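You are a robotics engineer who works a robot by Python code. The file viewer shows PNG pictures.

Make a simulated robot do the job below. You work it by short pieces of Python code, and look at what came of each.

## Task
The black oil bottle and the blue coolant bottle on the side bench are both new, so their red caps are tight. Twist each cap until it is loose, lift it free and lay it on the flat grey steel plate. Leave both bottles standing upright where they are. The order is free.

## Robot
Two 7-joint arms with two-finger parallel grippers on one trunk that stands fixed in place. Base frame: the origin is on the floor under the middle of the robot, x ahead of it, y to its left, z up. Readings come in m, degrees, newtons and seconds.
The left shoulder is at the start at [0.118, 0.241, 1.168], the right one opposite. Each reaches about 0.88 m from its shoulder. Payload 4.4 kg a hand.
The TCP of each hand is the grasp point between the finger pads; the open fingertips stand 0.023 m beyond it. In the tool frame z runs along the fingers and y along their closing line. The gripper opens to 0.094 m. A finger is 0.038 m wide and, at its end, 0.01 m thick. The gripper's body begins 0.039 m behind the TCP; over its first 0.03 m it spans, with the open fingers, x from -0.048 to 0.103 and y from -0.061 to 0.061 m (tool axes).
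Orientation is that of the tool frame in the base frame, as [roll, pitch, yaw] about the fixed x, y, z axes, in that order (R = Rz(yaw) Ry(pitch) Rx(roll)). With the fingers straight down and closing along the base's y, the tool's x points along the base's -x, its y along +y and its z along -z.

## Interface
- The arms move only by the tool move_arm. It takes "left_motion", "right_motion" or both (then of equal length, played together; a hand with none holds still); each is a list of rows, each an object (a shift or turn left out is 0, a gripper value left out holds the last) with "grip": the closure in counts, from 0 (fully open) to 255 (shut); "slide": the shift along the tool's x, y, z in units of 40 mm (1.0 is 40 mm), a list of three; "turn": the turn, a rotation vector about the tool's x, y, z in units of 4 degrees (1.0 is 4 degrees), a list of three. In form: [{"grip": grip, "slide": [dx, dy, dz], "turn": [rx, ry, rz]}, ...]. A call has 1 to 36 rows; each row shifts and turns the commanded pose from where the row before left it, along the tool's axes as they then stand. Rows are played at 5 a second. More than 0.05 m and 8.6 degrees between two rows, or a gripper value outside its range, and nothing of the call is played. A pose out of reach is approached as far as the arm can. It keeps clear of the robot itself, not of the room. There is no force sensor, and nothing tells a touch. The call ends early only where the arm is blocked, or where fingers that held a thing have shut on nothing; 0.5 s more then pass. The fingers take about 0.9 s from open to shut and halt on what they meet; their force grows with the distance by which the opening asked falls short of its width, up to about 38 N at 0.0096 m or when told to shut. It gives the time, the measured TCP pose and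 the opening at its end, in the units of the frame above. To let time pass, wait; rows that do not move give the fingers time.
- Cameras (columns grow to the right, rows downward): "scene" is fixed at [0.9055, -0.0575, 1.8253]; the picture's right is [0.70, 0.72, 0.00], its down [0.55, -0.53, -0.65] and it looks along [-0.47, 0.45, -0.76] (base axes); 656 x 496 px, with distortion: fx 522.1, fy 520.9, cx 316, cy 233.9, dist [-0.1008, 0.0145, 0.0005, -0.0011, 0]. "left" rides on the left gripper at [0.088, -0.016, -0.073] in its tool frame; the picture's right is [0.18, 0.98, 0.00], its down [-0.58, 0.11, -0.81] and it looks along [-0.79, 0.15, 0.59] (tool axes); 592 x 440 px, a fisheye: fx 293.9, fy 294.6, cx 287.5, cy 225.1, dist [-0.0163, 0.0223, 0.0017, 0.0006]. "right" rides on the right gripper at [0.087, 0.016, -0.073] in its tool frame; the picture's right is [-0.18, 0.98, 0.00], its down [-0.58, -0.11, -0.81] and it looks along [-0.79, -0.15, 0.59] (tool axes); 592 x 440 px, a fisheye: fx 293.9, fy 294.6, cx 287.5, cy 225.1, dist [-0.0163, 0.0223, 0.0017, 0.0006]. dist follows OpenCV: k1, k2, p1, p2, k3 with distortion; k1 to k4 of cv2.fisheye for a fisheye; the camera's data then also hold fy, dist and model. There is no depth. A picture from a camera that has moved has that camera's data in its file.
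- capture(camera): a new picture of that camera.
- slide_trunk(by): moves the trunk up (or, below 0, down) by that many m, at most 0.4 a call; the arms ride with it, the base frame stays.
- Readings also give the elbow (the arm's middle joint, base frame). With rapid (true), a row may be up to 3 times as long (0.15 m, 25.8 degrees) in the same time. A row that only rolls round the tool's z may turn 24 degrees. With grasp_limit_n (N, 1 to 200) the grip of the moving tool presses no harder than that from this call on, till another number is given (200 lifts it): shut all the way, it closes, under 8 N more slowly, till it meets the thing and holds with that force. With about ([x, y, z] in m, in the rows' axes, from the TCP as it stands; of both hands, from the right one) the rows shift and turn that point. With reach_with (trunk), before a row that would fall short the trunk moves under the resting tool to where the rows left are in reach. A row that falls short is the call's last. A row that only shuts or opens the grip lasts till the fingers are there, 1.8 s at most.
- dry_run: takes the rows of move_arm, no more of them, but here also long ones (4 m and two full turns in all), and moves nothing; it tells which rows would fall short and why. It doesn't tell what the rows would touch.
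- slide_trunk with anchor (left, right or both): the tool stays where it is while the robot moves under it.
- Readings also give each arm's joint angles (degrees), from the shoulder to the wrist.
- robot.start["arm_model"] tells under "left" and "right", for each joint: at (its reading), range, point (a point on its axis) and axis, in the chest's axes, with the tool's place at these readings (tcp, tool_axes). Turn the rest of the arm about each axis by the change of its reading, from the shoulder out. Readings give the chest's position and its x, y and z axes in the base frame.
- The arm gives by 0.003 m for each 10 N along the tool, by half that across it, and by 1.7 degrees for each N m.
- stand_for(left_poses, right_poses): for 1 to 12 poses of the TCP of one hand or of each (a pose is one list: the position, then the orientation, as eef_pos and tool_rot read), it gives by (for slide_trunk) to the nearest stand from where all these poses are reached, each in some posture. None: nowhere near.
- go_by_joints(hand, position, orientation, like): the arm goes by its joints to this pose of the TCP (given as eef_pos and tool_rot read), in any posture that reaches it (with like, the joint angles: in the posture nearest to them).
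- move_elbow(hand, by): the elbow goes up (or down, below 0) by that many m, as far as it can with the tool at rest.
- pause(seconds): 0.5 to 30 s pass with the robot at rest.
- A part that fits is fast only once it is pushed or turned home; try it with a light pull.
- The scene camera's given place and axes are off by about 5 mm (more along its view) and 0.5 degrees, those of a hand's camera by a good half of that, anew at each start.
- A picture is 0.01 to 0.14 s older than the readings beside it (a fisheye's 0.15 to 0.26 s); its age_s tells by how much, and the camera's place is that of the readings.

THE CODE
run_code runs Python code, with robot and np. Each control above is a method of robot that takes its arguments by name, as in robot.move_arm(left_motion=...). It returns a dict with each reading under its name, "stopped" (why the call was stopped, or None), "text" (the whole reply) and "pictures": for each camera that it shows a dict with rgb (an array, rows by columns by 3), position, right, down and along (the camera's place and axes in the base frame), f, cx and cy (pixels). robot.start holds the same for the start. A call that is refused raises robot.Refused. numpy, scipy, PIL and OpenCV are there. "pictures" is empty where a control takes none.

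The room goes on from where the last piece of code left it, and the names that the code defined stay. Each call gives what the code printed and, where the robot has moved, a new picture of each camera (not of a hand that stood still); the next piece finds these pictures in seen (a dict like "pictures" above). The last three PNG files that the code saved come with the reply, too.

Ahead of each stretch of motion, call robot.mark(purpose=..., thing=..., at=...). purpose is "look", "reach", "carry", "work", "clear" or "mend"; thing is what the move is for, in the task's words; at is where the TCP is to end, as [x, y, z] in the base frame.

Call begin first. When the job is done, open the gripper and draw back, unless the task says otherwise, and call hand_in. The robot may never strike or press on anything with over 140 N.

Request:
begin()

```text
The code runs in /workdir/runs/start0.
time: 0.0
left_eef_pos: [0.3405, 0.4416, 1.2838]
left_tool_rot: [-179.9, 0.0, 179.9]
left_gripper_width: 0.0941
left_joint angles: [-65.6, 91.9, 123.0, 121.2, 127.3, -115.2, 35.2]
left_elbow: [0.0792, 0.5974, 1.2817]
right_eef_pos: [0.3845, 0.0608, 1.3357]
right_tool_rot: [-180.0, 0.0, 180.0]
right_gripper_width: 0.0939
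right_joint angles: [130.1, 31.3, -43.3, 104.5, -55.7, 114.1, -63.6]
right_elbow: [0.4955, -0.2249, 1.3425]
trunk travel left (down, up): [-0.164, 0.224]
chest position: [0.1134, 0.0003, 1.1569]
chest axes: [[0.9469, -0.0004, -0.3216], [0.0004, 1.0, 0.0], [0.3216, -0.0001, 0.9469]]
at 0 s; pictures: scene, right, left
```

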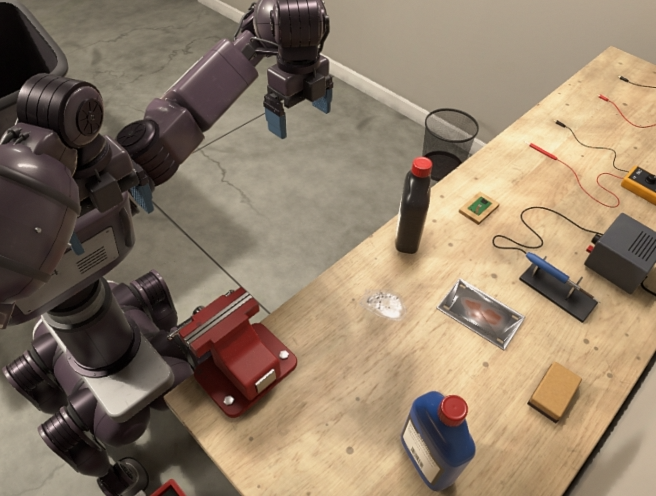

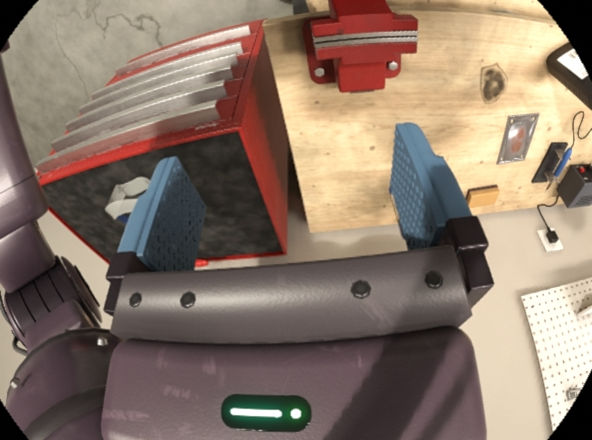

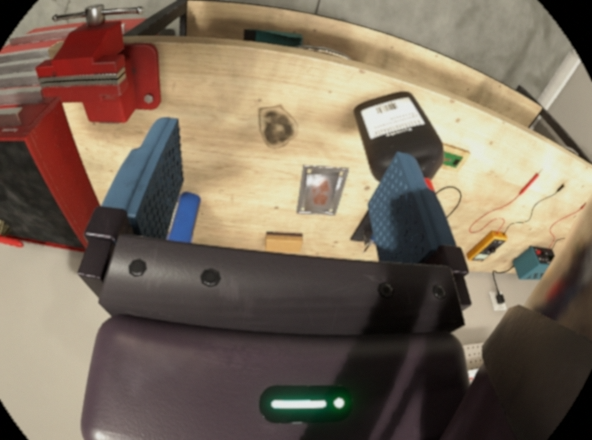

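```python
import numpy as np, cv2, json
from PIL import Image
S=robot.start
for k,v in S.items():
    if k not in('pictures','text'): print(k, v)
for c,p in S['pictures'].items():
    print(c,{k:(v if k!='rgb' else v.shape) for k,v in p.items()})
for c in ['scene','left','right']:
    im=S['pictures'][c]['rgb']
    Image.fromarray(im).resize((im.shape[1]*2,im.shape[0]*2),Image.LANCZOS).save(f'{c}0.png')
print([m for m in dir(robot) if not m.startswith('_')])
```

```text
stopped None
time 0.0
left_eef_pos [0.3405, 0.4416, 1.2838]
left_tool_rot [-179.9, 0.0, 179.9]
left_gripper_width 0.0941
left_joint angles [-65.6, 91.9, 123.0, 121.2, 127.3, -115.2, 35.2]
left_elbow [0.0792, 0.5974, 1.2817]
right_eef_pos [0.3845, 0.0608, 1.3357]
right_tool_rot [-180.0, 0.0, 180.0]
right_gripper_width 0.0939
right_joint angles [130.1, 31.3, -43.3, 104.5, -55.7, 114.1, -63.6]
right_elbow [0.4955, -0.2249, 1.3425]
trunk travel left (down, up) [-0.164, 0.224]
chest position [0.1134, 0.0003, 1.1569]
chest axes [[0.9469, -0.0004, -0.3216], [0.0004, 1.0, 0.0], [0.3216, -0.0001, 0.9469]]
arm_model {'left': {'at': [-65.62, 91.93, 123.0, 121.17, 127.29, -115.17, 35.24], 'range': [[-66.0, 170.0], [-23.0, 147.0], [-147.0, 147.0], [2.0, 144.0], [-164.0, 164.0], [-115.0, 115.0], [-172.0, 172.0]], 'point': [[0.02, 0.1708, 0.0], [0.0001, 0.241, 0.0123], [-0.0268, 0.3481, 0.0326], [-0.0734, 0.597, 0.1073], [-0.0094, 0.5644, 0.1972], [0.1228, 0.4415, 0.3477], [0.1405, 0.4415, 0.2956]], 'axis': [[0.0, -0.9553, -0.2955], [0.4128, 0.2692, -0.8701], [0.2398, -0.9538, -0.1813], [0.8248, 0.2986, -0.4802], [-0.5623, 0.523, -0.6405], [-0.5474, -0.816, -0.1858], [-0.3219, 0.0003, 0.9468]], 'slides': [False, False, False, False, False, False, False], 'tcp': [0.1749, 0.4415, 0.1943], 'tool_axes': [[-0.9468, 0.0013,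 -0.3219], [0.0013, 1.0, 0.0001], [0.3219, -0.0003, -0.9468]]}, 'right': {'at': [130.09, 31.31, -43.33, 104.48, -55.72, 114.1, -63.61], 'range': [[-66.0, 170.0], [-23.0, 147.0], [-147.0, 147.0], [2.0, 144.0], [-164.0, 164.0], [-115.0, 115.0], [-172.0, 172.0]], 'point': [[0.02, -0.1708, 0.0], [0.0367, -0.2342, 0.0343], [0.12, -0.2396, 0.1094], [0.3037, -0.226, 0.2986], [0.2668, -0.1304, 0.351], [0.1457, 0.0618, 0.4113], [0.1634, 0.0618, 0.3593]], 'axis': [[0.0, -0.9553, 0.2955], [0.644, -0.2261, -0.7308], [0.7419, -0.0485, 0.6688], [-0.5777, -0.5526, 0.6008], [-0.5151, 0.8178, 0.2569], [-0.8486, -0.4443, -0.2872], [0.3206, 0.0, -0.9472]], 'slides': [False, False, False, False, False, False, False], 'tcp': [0.1977, 0.0618, 0.2579], 'tool_axes': [[-0.9472, 0.0001, -0.3206], [0.0001, 1.0, 0.0001], [0.3206, 0.0, -0.9472]]}}
scene {'position': array([ 0.9055, -0.0575,  1.8253]), 'right': array([0.6953, 0.7187, 0.    ]), 'down': array([ 0.5469, -0.5292, -0.6488]), 'along': array([-0.4662,  0.4511, -0.761 ]), 'f': 522.1, 'cx': 316.0, 'cy': 233.9, 'fy': 520.9, 'dist': array([-0.1008,  0.0145,  0.0005, -0.0011,  0.    ]), 'model': 'radial', 'age_s': 0.042, 'rgb': (496, 656, 3)}
right {'position': array([0.2957, 0.0771, 1.4098]), 'right': array([1.830e-01, 9.831e-01, 6.000e-04]), 'down': array([ 0.5823, -0.1088,  0.8057]), 'along': array([ 0.7921, -0.1471, -0.5923]), 'f': 293.9, 'cx': 287.5, 'cy': 225.1, 'fy': 294.6, 'dist': array([-0.0163,  0.0223,  0.0017,  0.0006]), 'model': 'fisheye', 'age_s': 0.167, 'rgb': (440, 592, 3)}
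left {'position': array([0.2531, 0.4253, 1.3582]), 'right': array([-1.826e-01,  9.832e-01, -6.000e-04]), 'down': array([0.5812, 0.1085, 0.8065]), 'along': array([ 0.793 ,  0.1469, -0.5913]), 'f': 293.9, 'cx': 287.5, 'cy': 225.1, 'fy': 294.6, 'dist': array([-0.0163,  0.0223,  0.0017,  0.0006]), 'model': 'fisheye', 'age_s': 0.241, 'rgb': (440, 592, 3)}
['Refused', 'start']
at 0 s; pictures: scene0.png, left0.png, right0.png
```

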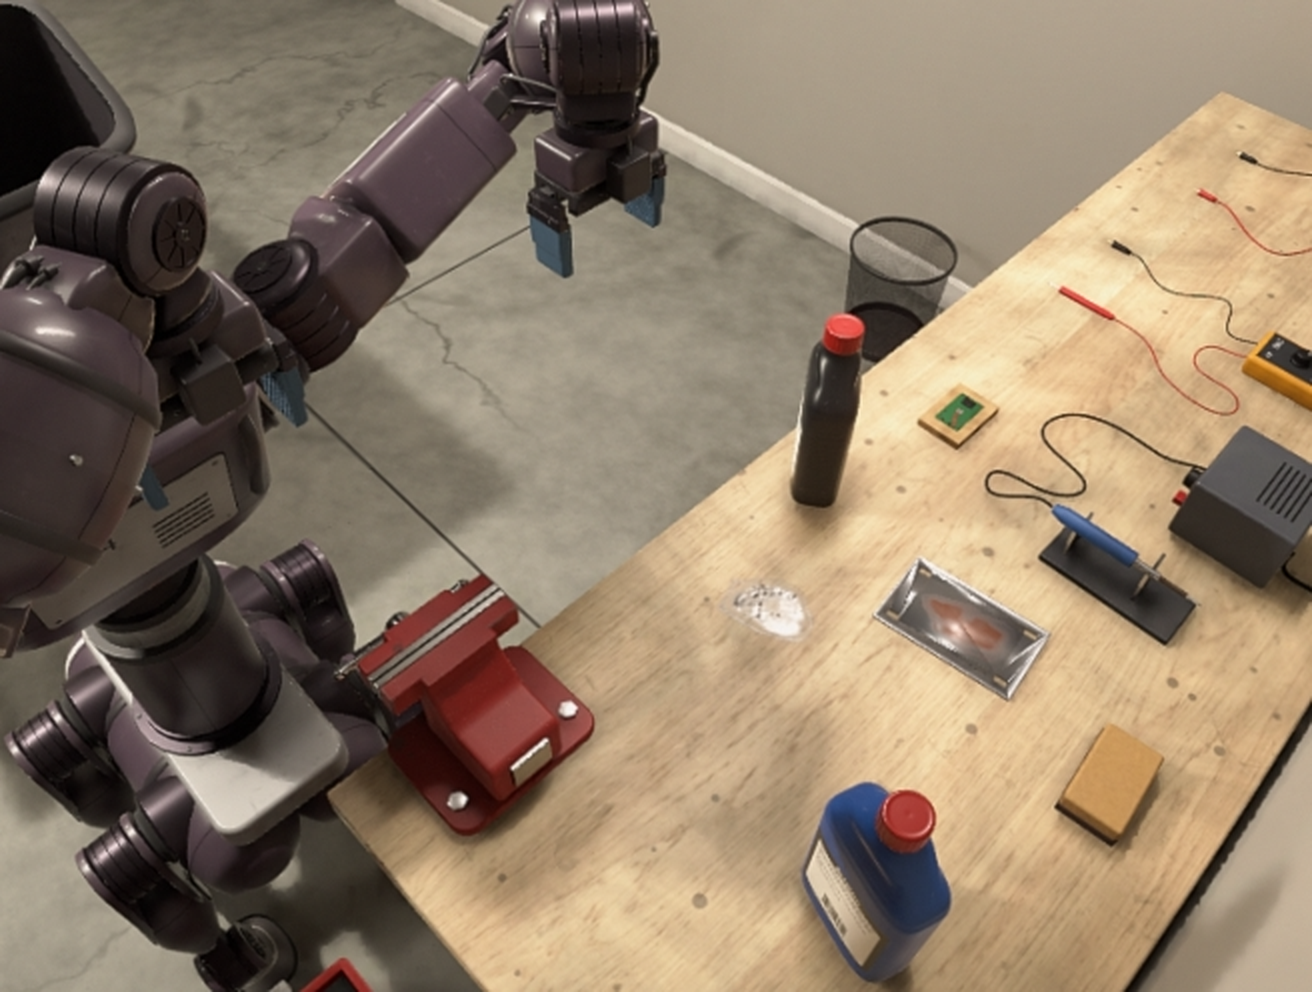

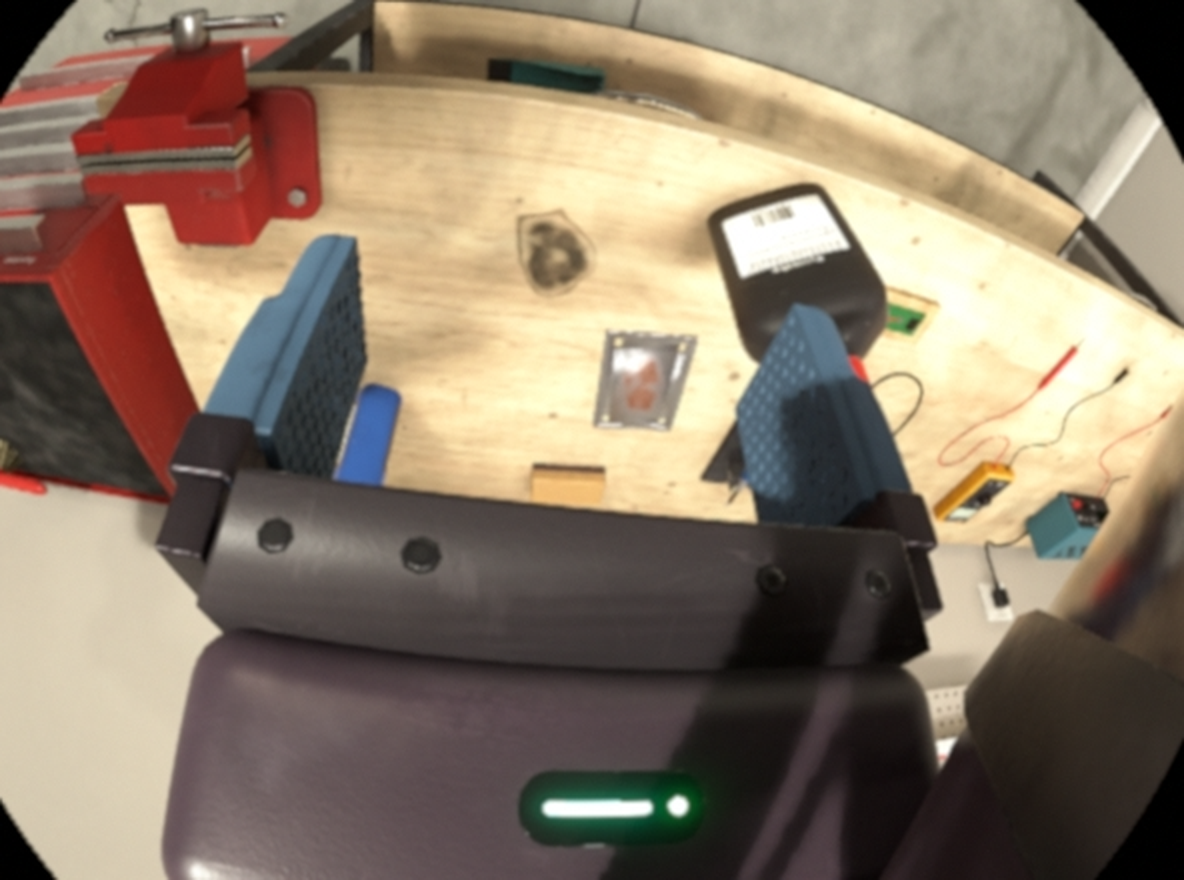

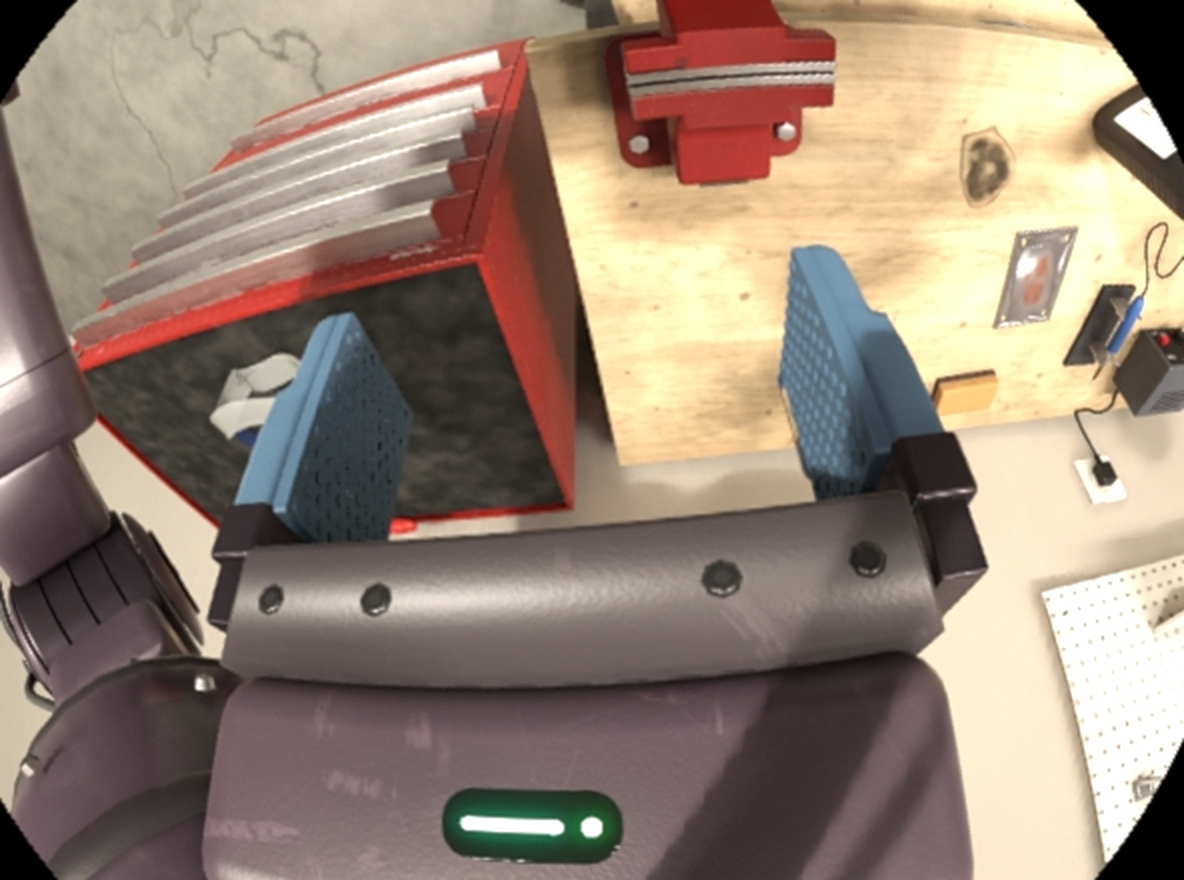

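```python
from scipy.spatial.transform import Rotation as Rot
from PIL import ImageDraw
np.set_printoptions(precision=4,suppress=True,linewidth=160)
def Kof(p): return np.array([[p['f'],0,p['cx']],[0,p['fy'],p['cy']],[0,0,1.]])
def Rc(p): return np.stack([p['right'],p['down'],p['along']],1)
def ray(p,u,v):
    pt=np.array([[[u,v]]],float)
    if p['model']=='fisheye': n=cv2.fisheye.undistortPoints(pt,Kof(p),np.array(p['dist'],float))
    else: n=cv2.undistortPoints(pt,Kof(p),np.array(p['dist'],float))
    d=Rc(p)@np.array([n[0,0,0],n[0,0,1],1.]); return np.array(p['position']),d/np.linalg.norm(d)
def proj(p,X):
    X=np.atleast_2d(np.array(X,float)); Xc=(X-p['position'])@Rc(p)
    if p['model']=='fisheye':
        r=np.hypot(Xc[:,0],Xc[:,1]); th=np.arctan2(r,Xc[:,2]); k=p['dist']
        td=th*(1+k[0]*th**2+k[1]*th**4+k[2]*th**6+k[3]*th**8)
        return np.stack([p['cx']+p['f']*td*Xc[:,0]/np.maximum(r,1e-9),p['cy']+p['fy']*td*Xc[:,1]/np.maximum(r,1e-9)],1)
    return cv2.projectPoints(Xc.reshape(-1,1,3),np.zeros(3),np.zeros(3),Kof(p),np.array(p['dist'],float))[0].reshape(-1,2)
def onz(p,u,v,z):
    o,d=ray(p,u,v); return o+d*(z-o[2])/d[2]
def tri(*obs):
    A=np.zeros((3,3));b=np.zeros(3);rs=[]
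    for p,u,v in obs:
        o,d=ray(p,u,v);M=np.eye(3)-np.outer(d,d);A+=M;b+=M@o;rs.append((o,M))
    X=np.linalg.solve(A,b); return X,[round(float(np.linalg.norm(M@(X-o))),4) for o,M in rs]
def zoom(p,box,s,name,pts=None,lines=None,grid=10,gamma=1.0):
    x0,y0,x1,y1=box
    a=p['rgb']
    if gamma!=1: a=(255*(a/255.)**gamma).astype(np.uint8)
    im=Image.fromarray(a).crop(box).resize(((x1-x0)*s,(y1-y0)*s),Image.BICUBIC)
    d=ImageDraw.Draw(im)
    T=lambda u,v:((u-x0+.5)*s,(v-y0+.5)*s)
    if grid:
        for u in range((x0//grid+1)*grid,x1,grid):
            X=T(u,0)[0]; d.line([X,0,X,8],fill=(0,255,255)); d.text((X+2,8),str(u),fill=(0,255,255))
        for v in range((y0//grid+1)*grid,y1,grid):
            Y=T(0,v)[1]; d.line([0,Y,8,Y],fill=(0,255,255)); d.text((10,Y-5),str(v),fill=(0,255,255))
        for u in range((x0//grid+1)*grid,x1,grid):
            for v in range((y0//grid+1)*grid,y1,grid):
                X,Y=T(u,v); d.ellipse([X-1,Y-1,X+1,Y+1],fill=(0,255,255))
    if pts is not None:
        for u,v in pts:
            X,Y=T(u,v); d.ellipse([X-2,Y-2,X+2,Y+2],fill=(0,255,0))
    if lines is not None:
        for L in lines:
            d.line([T(u,v) for u,v in L],fill=(0,255,0),width=1)
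    im.save(name)
P0=S['pictures']; sc,l0,r0=P0['scene'],P0['left'],P0['right']
zoom(sc,(370,140,470,270),8,'a.png',gamma=0.7)
zoom(sc,(385,376,495,496),8,'b.png',gamma=0.8)
zoom(sc,(425,265,600,430),6,'c.png')
```

```text
at 0 s; pictures: a.png, b.png, c.png
```

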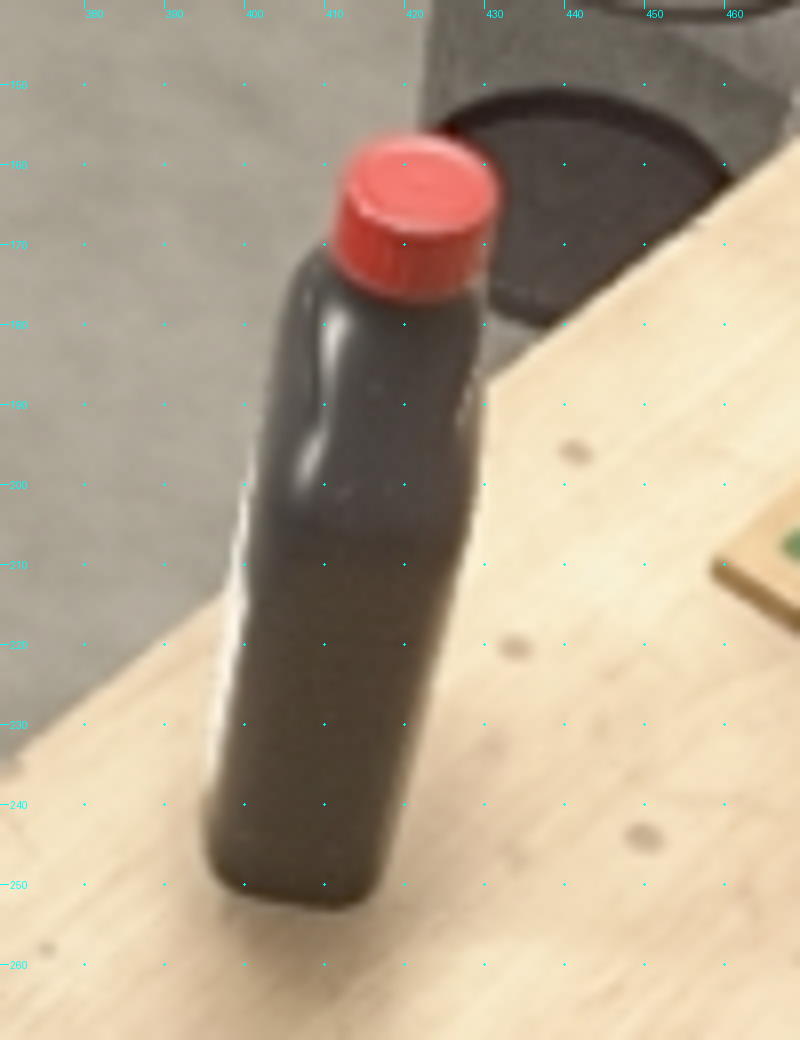

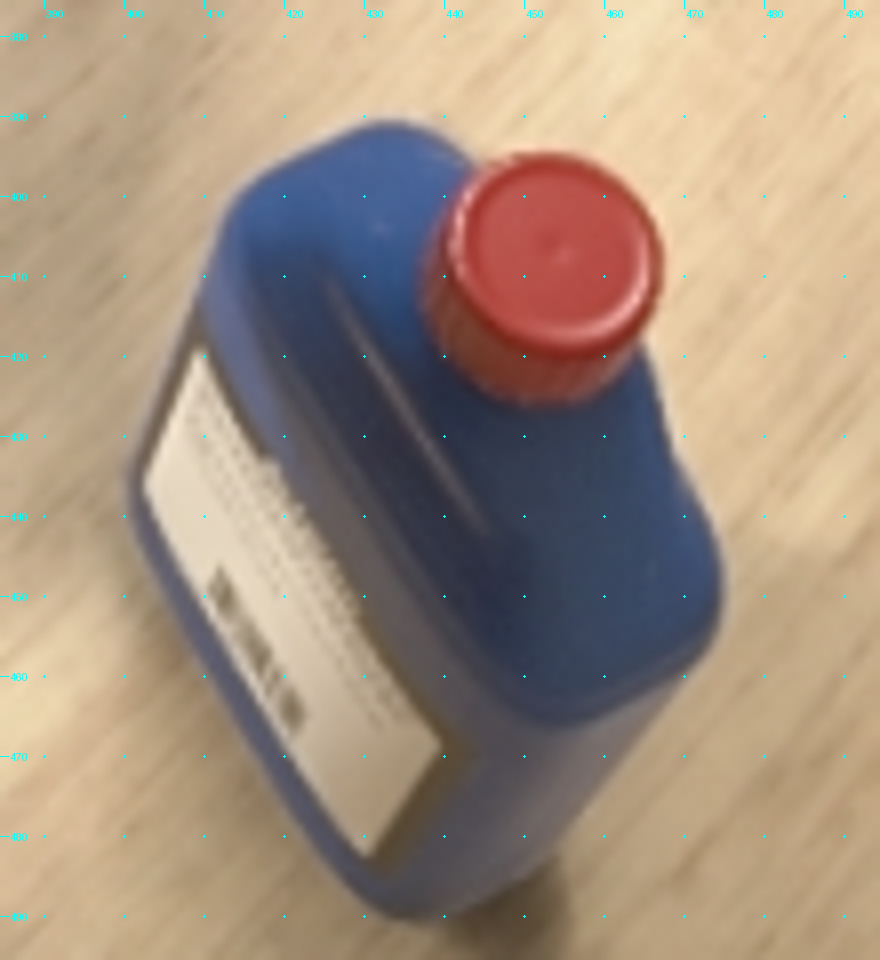

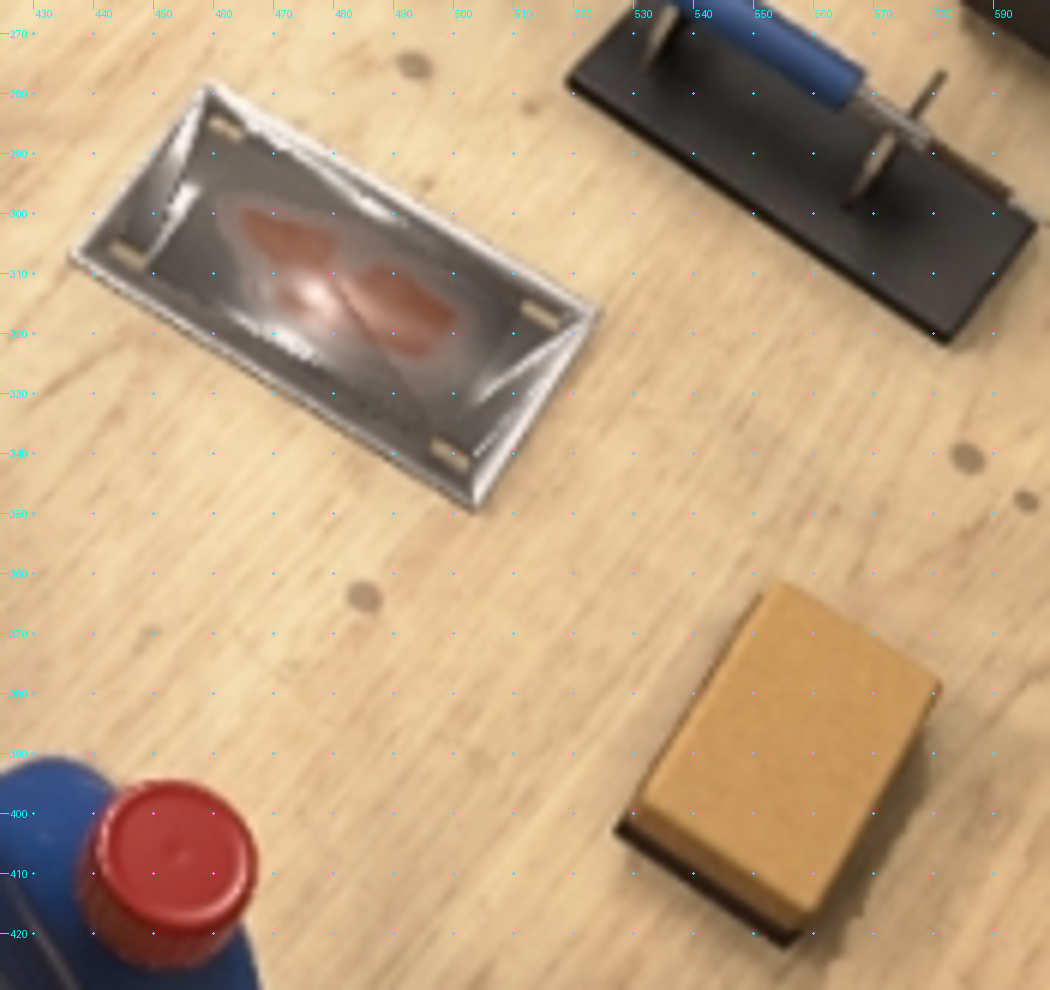

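```python
zoom(l0,(250,80,480,260),5,'a.png',gamma=0.9)
zoom(r0,(440,30,592,220),6,'b.png')
zoom(l0,(130,80,230,260),6,'c.png')
```

```text
at 0 s; pictures: a.png, b.png, c.png
```

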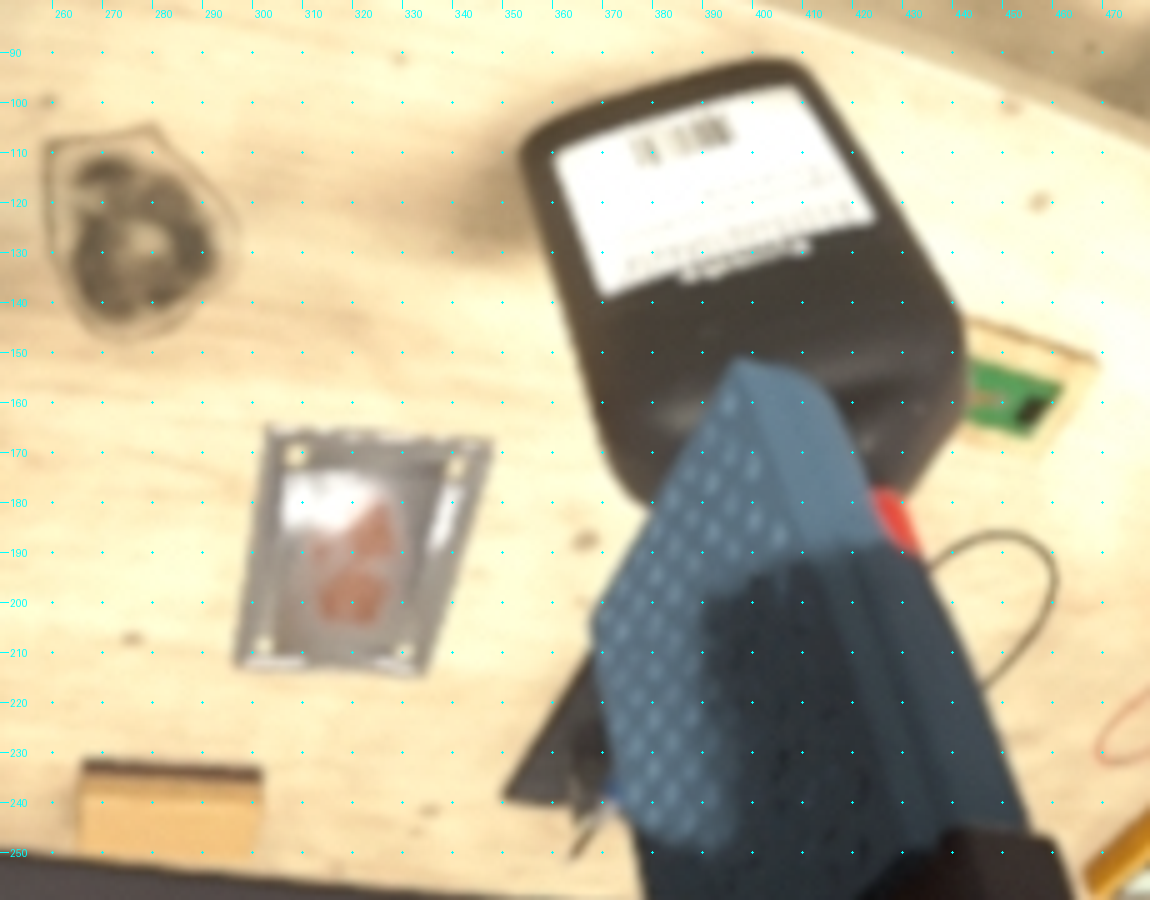

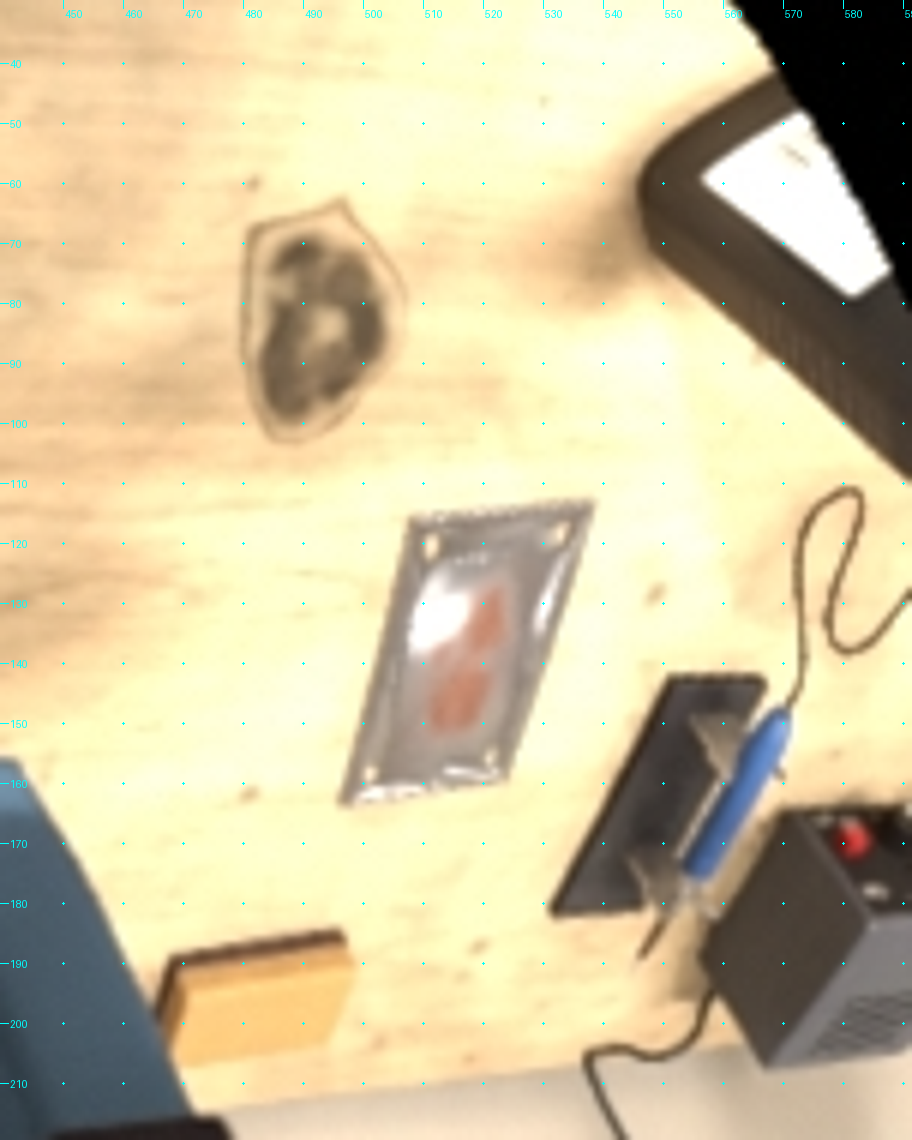

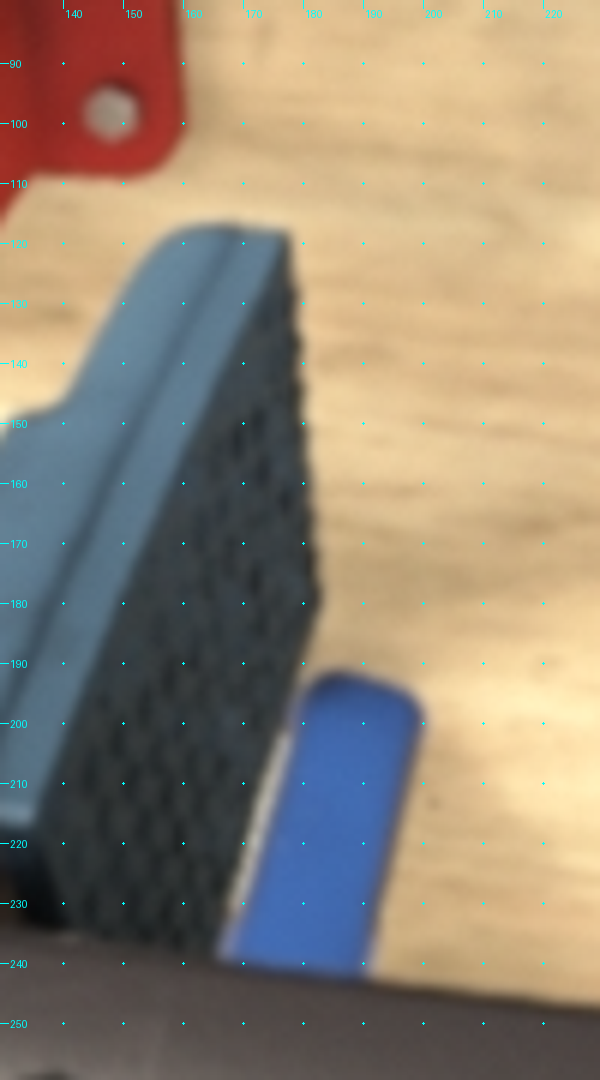

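```python
corr={'A':[(436,307.3),(302.7,164.5),(507.7,115.5)],'B':[(459,278.3),(348.3,167.3),(538.5,112.7)],'C':[(524.5,316.5),(334.5,214.5),(524,159.5)],'D':[(503.5,349.5),(296.3,212.7),(496,163.7)],
'k1':[(493.5,275.5),(366.3,187.7),(548.7,128.3)],'k2':[(485.2,364),(275.8,207.2),(481,161.7)],'k3':[(585.7,340.8),(335.3,241.7),(519,187)],
'blk':[(527,402.7),(266,231.7),(467.8,188.8)],'bolt':[(284,354.3),(148,98.3),(393,65.3)],'stand':[(582,321.7),(350,239),(531.3,181.8)]}
for k,v in corr.items():
    print(k,tri((sc,*v[0]),(l0,*v[1]),(r0,*v[2])),tri((sc,*v[0]),(l0,*v[1]))[0],tri((l0,*v[1]),(r0,*v[2]))[0])
print('label', tri((l0,360,111.3),(r0,556.3,59.2)), tri((l0,370.3,139),(r0,581.7,79)))
```

```text
A (array([0.6558, 0.5345, 0.8947]), [0.0015, 0.0021, 0.003]) [0.6573 0.5333 0.8948] [0.6495 0.5306 0.902 ]
B (array([0.645 , 0.6329, 0.8937]), [0.0017, 0.0017, 0.0031]) [0.6463 0.632  0.8927] [0.6384 0.6276 0.9017]
C (array([0.8027, 0.6505, 0.8968]), [0.0021, 0.002, 0.0036]) [0.8043 0.649  0.897 ] [0.7934 0.6449 0.9052]
D (array([0.8142, 0.553 , 0.8961]), [0.0019, 0.0021, 0.0033]) [0.8156 0.5515 0.8968] [0.8064 0.5498 0.903 ]
k1 (array([0.6949, 0.6957, 0.8937]), [0.0021, 0.0021, 0.0037]) [0.6967 0.6943 0.8938] [0.6869 0.689  0.9027]
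k2 (array([0.8057, 0.5003, 0.8938]), [0.0015, 0.0023, 0.0034]) [0.8072 0.4988 0.8946] [0.7971 0.4971 0.9012]
k3 (array([0.9263, 0.6933, 0.8938]), [0.0016, 0.0028, 0.0039]) [0.9276 0.6914 0.8955] [0.9156 0.6872 0.9016]
blk (array([0.9095, 0.4887, 0.8963]), [0.0013, 0.0027, 0.0035]) [0.9107 0.4871 0.8981] [0.9009 0.4861 0.9026]
bolt (array([0.5213, 0.2262, 0.9138]), [0.0022, 0.0026, 0.0027]) [0.5226 0.2248 0.9139] [0.517  0.2263 0.9203]
stand (array([0.8982, 0.7276, 0.8992]), [0.0032, 0.0023, 0.0039]) [0.8998 0.7259 0.8995] [0.8879 0.7216 0.9075]
label (array([0.4829, 0.592 , 0.9322]), [0.0007, 0.0007]) (array([0.4832, 0.5932, 1.0111]), [0.0, 0.0])
at 0 s; pictures: none, as the robot has not moved
```

```python
zb=0.895
for z in [1.08,1.10,1.11,1.12,1.13,1.14]:
    a=onz(sc,422,162.3,z); b=onz(sc,453.7,407,z)
    print(z,a,np.linalg.norm(onz(sc,412.3,162,z)-onz(sc,431.7,163.5,z)),b,np.linalg.norm(onz(sc,440,406,z)-onz(sc,467.3,408,z)))
print('black bottom scene',[onz(sc,*q,zb) for q in [(395,247),(400,251.5),(412,253),(417,249)]])
print('black bottom left',[onz(l0,*q,zb) for q in [(353.5,109),(360,103.5),(400,91.5),(410,92.5)]])
print('blue bottom scene',[onz(sc,*q,zb) for q in [(400.3,440),(404,449),(426,485),(436,490.7),(446,487)]])
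print('blue bottom left',[onz(l0,*q,zb) for q in [(180,195),(185,191),(197,194.5),(200,200)]])
print('bench edge',[onz(sc,*q,zb) for q in [(165,397),(270,314),(430,188),(611,47),(242,495),(563,495),(655,350)]])
def Rof(rpy): return Rot.from_euler('xyz',rpy,degrees=True).as_matrix()
def fingers(pos,R,w):
    L=[]
    for s in(-1,1):
        L.append([pos+R@np.array(q) for q in [(-.019,s*w/2,-.03),(-.019,s*w/2,.023),(.019,s*w/2,.023),(.019,s*w/2,-.03)]])
        L.append([pos+R@np.array(q) for q in [(-.019,s*(w/2+.01),-.03),(-.019,s*(w/2+.01),.023),(.019,s*(w/2+.01),.023),(.019,s*(w/2+.01),-.03)]])
    return L
zoom(sc,(245,50,355,150),8,'a.png',lines=[proj(sc,l) for l in fingers(np.array(S['left_eef_pos']),Rof(S['left_tool_rot']),.094)])
zoom(sc,(55,150,175,270),8,'b.png',lines=[proj(sc,l) for l in fingers(np.array(S['right_eef_pos']),Rof(S['right_tool_rot']),.094)])
```

```text
1.08 [0.4616 0.6879 1.08  ] 0.04152015326042643 [0.834  0.2961 1.08  ] 0.040700985940737545
1.1 [0.4735 0.6679 1.1   ] 0.04040596693920212 [0.8359 0.2866 1.1   ] 0.03960878183659857
1.11 [0.4795 0.6579 1.11  ] 0.03984887377858996 [0.8369 0.2819 1.11  ] 0.039062679784529084
1.12 [0.4855 0.6479 1.12  ] 0.039291780617977695 [0.8378 0.2771 1.12  ] 0.038516577732459686
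1.13 [0.4914 0.6379 1.13  ] 0.038734687457365496 [0.8388 0.2724 1.13  ] 0.03797047568039024
1.14 [0.4974 0.6279 1.14  ] 0.03817759429675338 [0.8398 0.2676 1.14  ] 0.03742437362832071
black bottom scene [array([0.4903, 0.5969, 0.895 ]), array([0.5069, 0.595 , 0.895 ]), array([0.5289, 0.6114, 0.895 ]), array([0.5295, 0.6288, 0.895 ])]
black bottom left [array([0.502 , 0.5933, 0.895 ]), array([0.4876, 0.6012, 0.895 ]), array([0.4425, 0.6641, 0.895 ]), array([0.4384, 0.6834, 0.895 ])]
blue bottom scene [array([0.7861, 0.2666, 0.895 ]), array([0.8012, 0.259 , 0.895 ]), array([0.8677, 0.2387, 0.895 ]), array([0.8857, 0.2434, 0.895 ]), array([0.8941, 0.2601, 0.895 ])]
blue bottom left [array([0.8003, 0.2589, 0.895 ]), array([0.7836, 0.2732, 0.895 ]), array([0.7919, 0.3029, 0.895 ]), array([0.8113, 0.3095, 0.895 ])]
bench edge [array([0.4282, 0.0109, 0.895 ]), array([0.4266, 0.2731, 0.895 ]), array([0.4269, 0.81  , 0.895 ]), array([0.4381, 1.8844, 0.895 ]), array([0.6628, 0.0055, 0.895 ]), array([1.0477, 0.3898, 0.895 ]), array([1.0457, 0.7767, 0.895 ])]
at 0 s; pictures: a.png, b.png
```

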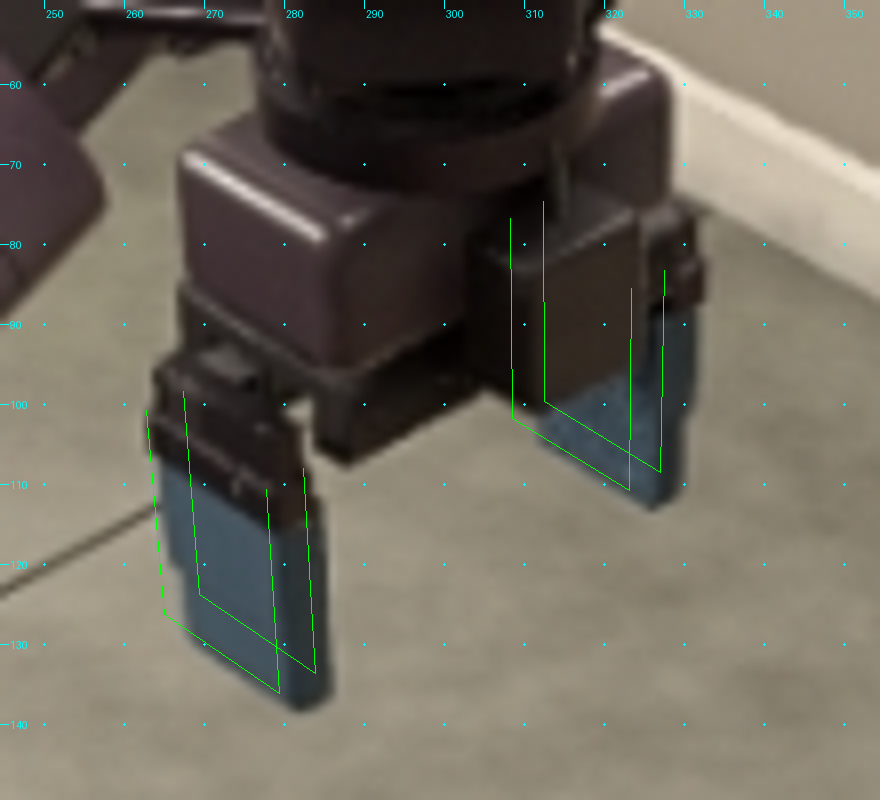

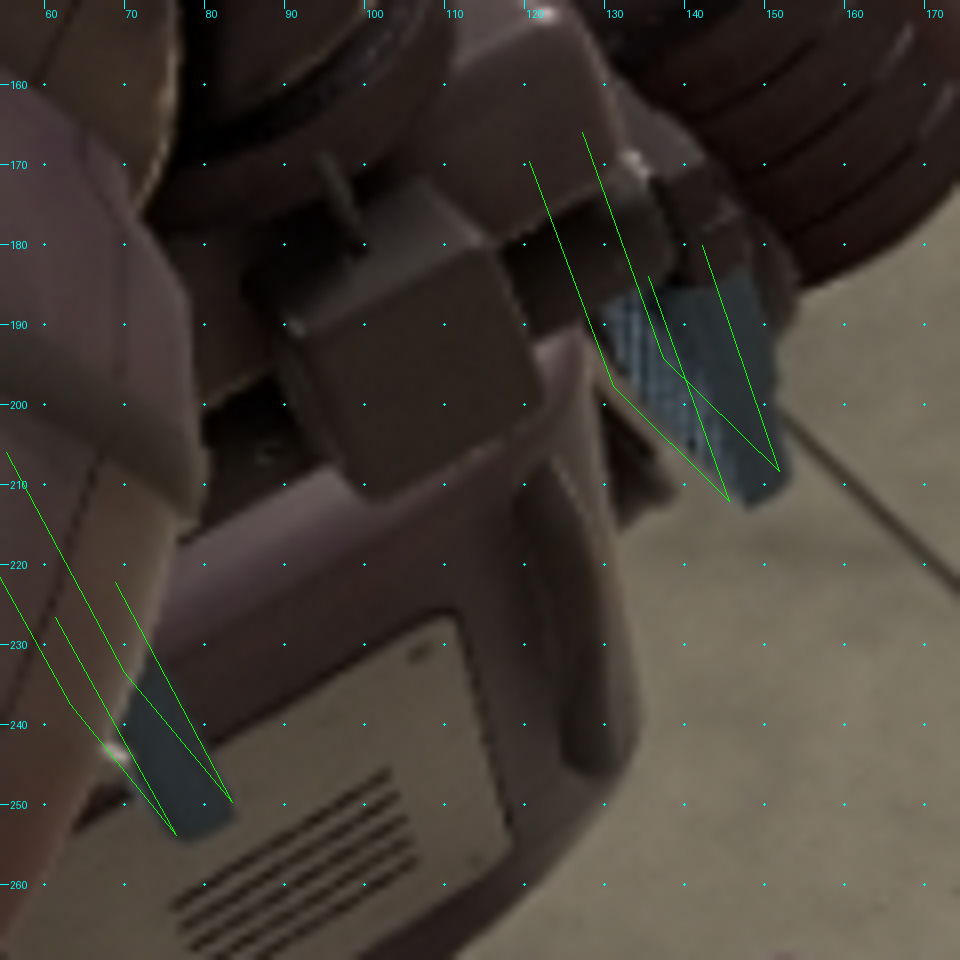

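```python
AM=S['arm_model']
def chest_of(r): return np.array(r['chest position']),np.array(r['chest axes']).T
def fk_all(hand,q,chest):
    m=AM[hand]; R=np.eye(3); t=np.zeros(3); pts=[];axs=[]
    for i in range(7):
        p=np.array(m['point'][i]);a=np.array(m['axis'][i]);a=a/np.linalg.norm(a)
        pts.append(R@p+t);axs.append(R@a)
        Ri=cv2.Rodrigues(a*np.radians(q[i]-m['at'][i]))[0]
        t=t+R@(p-Ri@p); R=R@Ri
    pos=R@np.array(m['tcp'])+t; Rt=R@np.array(m['tool_axes']).T
    cp,cR=chest
    return cR@pos+cp,cR@Rt,np.array(pts)@cR.T+cp,np.array(axs)@cR.T
ch0=chest_of(S)
for h in['left','right']:
    p,R,pts,axs=fk_all(h,S[h+'_joint angles'],ch0); print(p,S[h+'_eef_pos']);print(R);print(pts)
    print(np.linalg.norm(pts[3]-pts[1]),np.linalg.norm(pts[5]-pts[3]),np.linalg.norm(p-pts[5]))
    q=list(S[h+'_joint angles'])
    for e in [2,10,20,30,40,60]:
        q[3]=e; pts=fk_all(h,q,ch0)[2]; print(e,np.linalg.norm(pts[5]-pts[1]))
def rpy(R): return [float(x) for x in Rot.from_matrix(R).as_euler('xyz',degrees=True)]
def Rside(yaw,pitch,camup=True,roll=0):
    # tool z heads to yaw, dips by pitch; closing line level; camera (tool +x) above or below
    y,p=np.radians([yaw,pitch]); z=np.array([np.cos(y)*np.cos(p),np.sin(y)*np.cos(p),-np.sin(p)])
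    x=np.array([np.cos(y)*np.sin(p),np.sin(y)*np.sin(p),np.cos(p)])*(1 if camup else -1)
    return np.stack([x,np.cross(z,x),z],1)@Rot.from_euler('z',roll,degrees=True).as_matrix()
def pose(p,R): return [float(x) for x in p]+rpy(R)
import warnings; warnings.filterwarnings('ignore')
r=robot.stand_for(right_poses=[pose([0.80,0.285,1.0],Rside(-15,10))]); print(r)
r=robot.stand_for(right_poses=[pose([0.5,0.61,1.0],Rside(75,0))]); print(r)
r=robot.stand_for(left_poses=[pose([0.838,0.275,1.11],Rside(0,90))]); print(r)
```

```text
[0.3414 0.4417 1.2846] [0.3405, 0.4416, 1.2838]
[[-1.      0.0024  0.0001]
 [ 0.0025  1.      0.0001]
 [-0.0001  0.0001 -1.    ]]
[[0.1324 0.1711 1.1505]
 [0.1175 0.2413 1.1685]
 [0.0986 0.3484 1.1964]
 [0.0784 0.5973 1.282 ]
 [0.1679 0.5647 1.3466]
 [0.3414 0.4417 1.4466]
 [0.3414 0.4417 1.3916]]
0.375721952981062 0.34708855175366427 0.16200981783470395
2 0.7210193138878421
10 0.7228097381969872
20 0.7201041849528323
30 0.7119269901295132
40 0.6983406470215973
60 0.6553967658113337
[0.3833 0.062  1.3376] [0.3845, 0.0608, 1.3357]
[[-1.     -0.0001 -0.001 ]
 [-0.0001  1.      0.0001]
 [ 0.001   0.0002 -1.    ]]
[[ 0.1323 -0.1705  1.1505]
 [ 0.1591 -0.2339  1.1776]
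 [ 0.2621 -0.2393  1.2219]
 [ 0.4969 -0.2258  1.342 ]
 [ 0.4787 -0.1302  1.4035]
 [ 0.3834  0.0619  1.4996]
 [ 0.3834  0.062   1.4447]]
0.3757888969184003 0.34713063565050023 0.16197768682668182
2 0.7211321380917131
10 0.7229194862660622
20 0.7202092784338567
30 0.7120265954818206
40 0.6984340105180742
60 0.6554757345119786
{'stopped': None, 'text': 'by: None', 'by': None, 'pictures': {}}
{'stopped': None, 'text': 'by: None', 'by': None, 'pictures': {}}
{'stopped': None, 'text': 'by: -0.1', 'by': -0.1, 'pictures': {}}
at 0 s; pictures: scene
```

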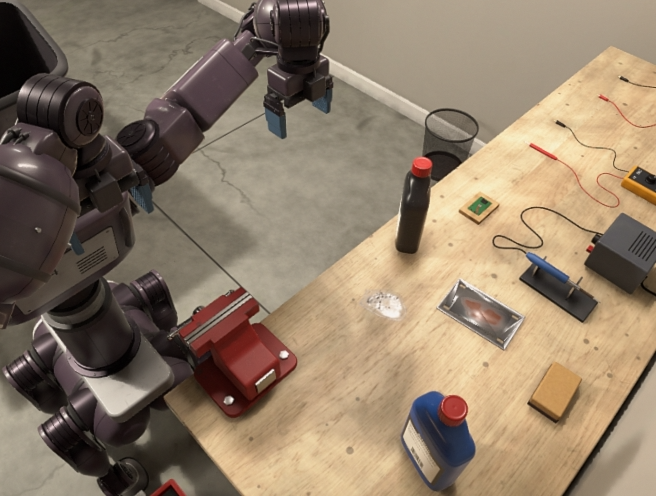

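```python
import time
t=time.time()
def sf(hand,p,R): return robot.stand_for(**{hand+'_poses':[pose(p,R)]})['by']
for x in np.arange(0.96,1.22,0.02):
    print(round(x,2),[sf('right',[x,-0.22,z],Rside(0,0)) for z in (0.95,1.05,1.15)])
print(time.time()-t)
```

```text
0.96 [-0.1, -0.1, -0.1]
0.98 [-0.1, -0.1, -0.1]
1.0 [-0.1, -0.1, -0.1]
1.02 [-0.1, -0.1, -0.1]
1.04 [-0.1, -0.1, -0.1]
1.06 [-0.1, -0.1, -0.1]
1.08 [-0.1, -0.1, -0.1]
1.1 [None, None, None]
1.12 [None, None, None]
1.14 [None, None, None]
1.16 [None, None, None]
1.18 [None, None, None]
1.2 [None, None, None]
1.7853097915649414
at 0 s; pictures: scene
```

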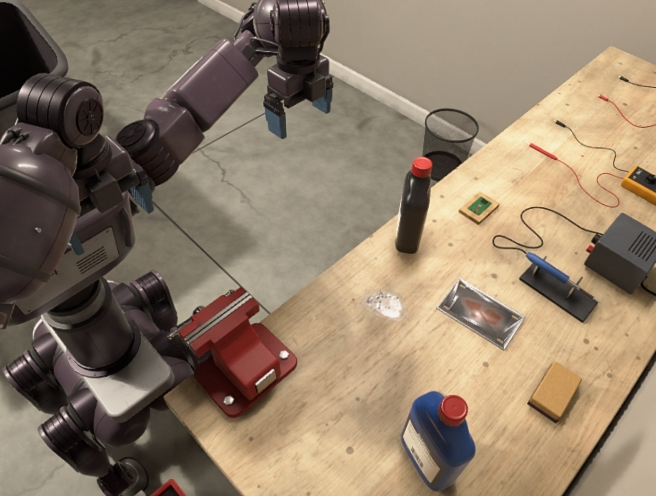

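```python
t=time.time()
for y in np.arange(0.46,0.66,0.02):
    print(round(y,2),[sf('right',[0.5,y,z],Rside(yw,0)) for z in (1.0,1.1) for yw in (70,90,125)])
print(time.time()-t)
for yw in [-15,0,15,30,45,60,75]:
    print(yw,[sf('right',[x,y,z],Rside(yw,p)) for (x,y,z) in [(0.80,0.285,1.0),(0.838,0.275,1.11)] for p in (0,20,45)])
print(time.time()-t)
```

```text
0.46 [None, None, None, None, None, None]
0.48 [None, None, None, None, None, None]
0.5 [None, None, None, None, None, None]
0.52 [None, None, None, None, None, None]
0.54 [None, None, None, None, None, None]
0.56 [None, None, None, None, None, None]
0.58 [None, None, None, None, None, None]
0.6 [None, None, None, None, None, None]
0.62 [None, None, None, None, None, None]
0.64 [None, None, None, None, None, None]
3.078286647796631
-15 [None, None, None, None, None, None]
0 [None, None, None, None, None, None]
15 [-0.1, -0.1, -0.1, -0.1, -0.1, None]
30 [-0.1, -0.1, -0.1, -0.1, -0.1, None]
45 [-0.1, -0.1, -0.1, -0.1, -0.1, None]
60 [-0.1, -0.1, -0.1, -0.1, -0.1, None]
75 [-0.1, -0.1, -0.1, -0.1, -0.1, None]
5.271786212921143
at 0 s; pictures: scene
```

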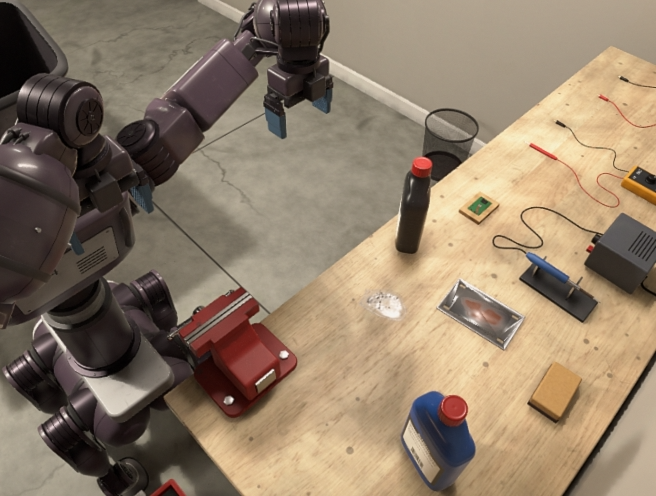

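```python
def row_between(p0,R0,p1,R1,grip=None):
    d={'slide':[float(x) for x in R0.T@(np.array(p1)-np.array(p0))/0.04],'turn':[float(x) for x in np.degrees(Rot.from_matrix(R0.T@R1).as_rotvec())/4]}
    if grip is not None: d['grip']=int(round(grip))
    return d
cur={h:(np.array(S[h+'_eef_pos']),Rof(S[h+'_tool_rot'])) for h in('left','right')}
def dry(hand,wps):
    p,R=cur[hand];rows=[]
    for p1,R1 in wps:
        rows.append(row_between(p,R,p1,R1));p,R=np.array(p1),R1
    return robot.dry_run(**{hand+'_motion':rows})
r=dry('right',[([0.80,0.285,1.0],Rside(-15,20))]);print(r)
r=dry('right',[([0.80,0.285,1.0],Rside(0,20))]);print(r['text'])
r=dry('right',[([0.80,0.285,1.0],Rside(15,20))]);print(r['text'])
r=dry('right',[([1.12,-0.22,1.0],Rside(0,0))]);print(r['text'])
r=dry('right',[([0.5,0.46,1.1],Rside(70,0))]);print(r['text'])
r=dry('left',[([0.485,0.645,1.2],Rside(0,90))]);print(r['text'])
```

```text
{'stopped': None, 'text': "right hand would fall short: row 1 (row 1: the arm would meet the robot's body; short by 0.314 m and 91.0 degrees; no clear posture reaches the last pose from here; with reach_with the robot looks for a place from which the rows are in reach)", 'right hand would fall short': "row 1 (row 1: the arm would meet the robot's body; short by 0.314 m and 91.0 degrees; no clear posture reaches the last pose from here; with reach_with the robot looks for a place from which the rows are in reach)", 'pictures': {}}
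right hand would fall short: row 1 (row 1: the arm would meet the robot's body; short by 0.044 m and 14.0 degrees; no clear posture reaches the last pose from here; with reach_with the robot looks for a place from which the rows are in reach)
right hand would fall short: row 1 (row 1: the arm would meet the robot's body; short by 0.011 m and 3.0 degrees; another posture of the arm reaches the last pose; with reach_with the robot looks for a place from which the rows are in reach)
right hand would fall short: row 1 (row 1: joint 7 at its end (1 is at the shoulder); short by 0.485 m and 102.0 degrees; the last pose is in reach with the trunk moved by -0.1 m; with reach_with the robot looks for a place from which the rows are in reach)
right hand would fall short: row 1 (row 1: the arm would meet the robot's body; short by 0.048 m and 13.0 degrees; no clear posture reaches the last pose from here; with reach_with the robot looks for a place from which the rows are in reach)
left hand would fall short: row 1 (row 1: joint 7 at its end (1 is at the shoulder); short by 0.011 m and 8.0 degrees; another posture of the arm reaches the last pose; with reach_with the robot looks for a place from which the rows are in reach)
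at 0 s; pictures: scene
```

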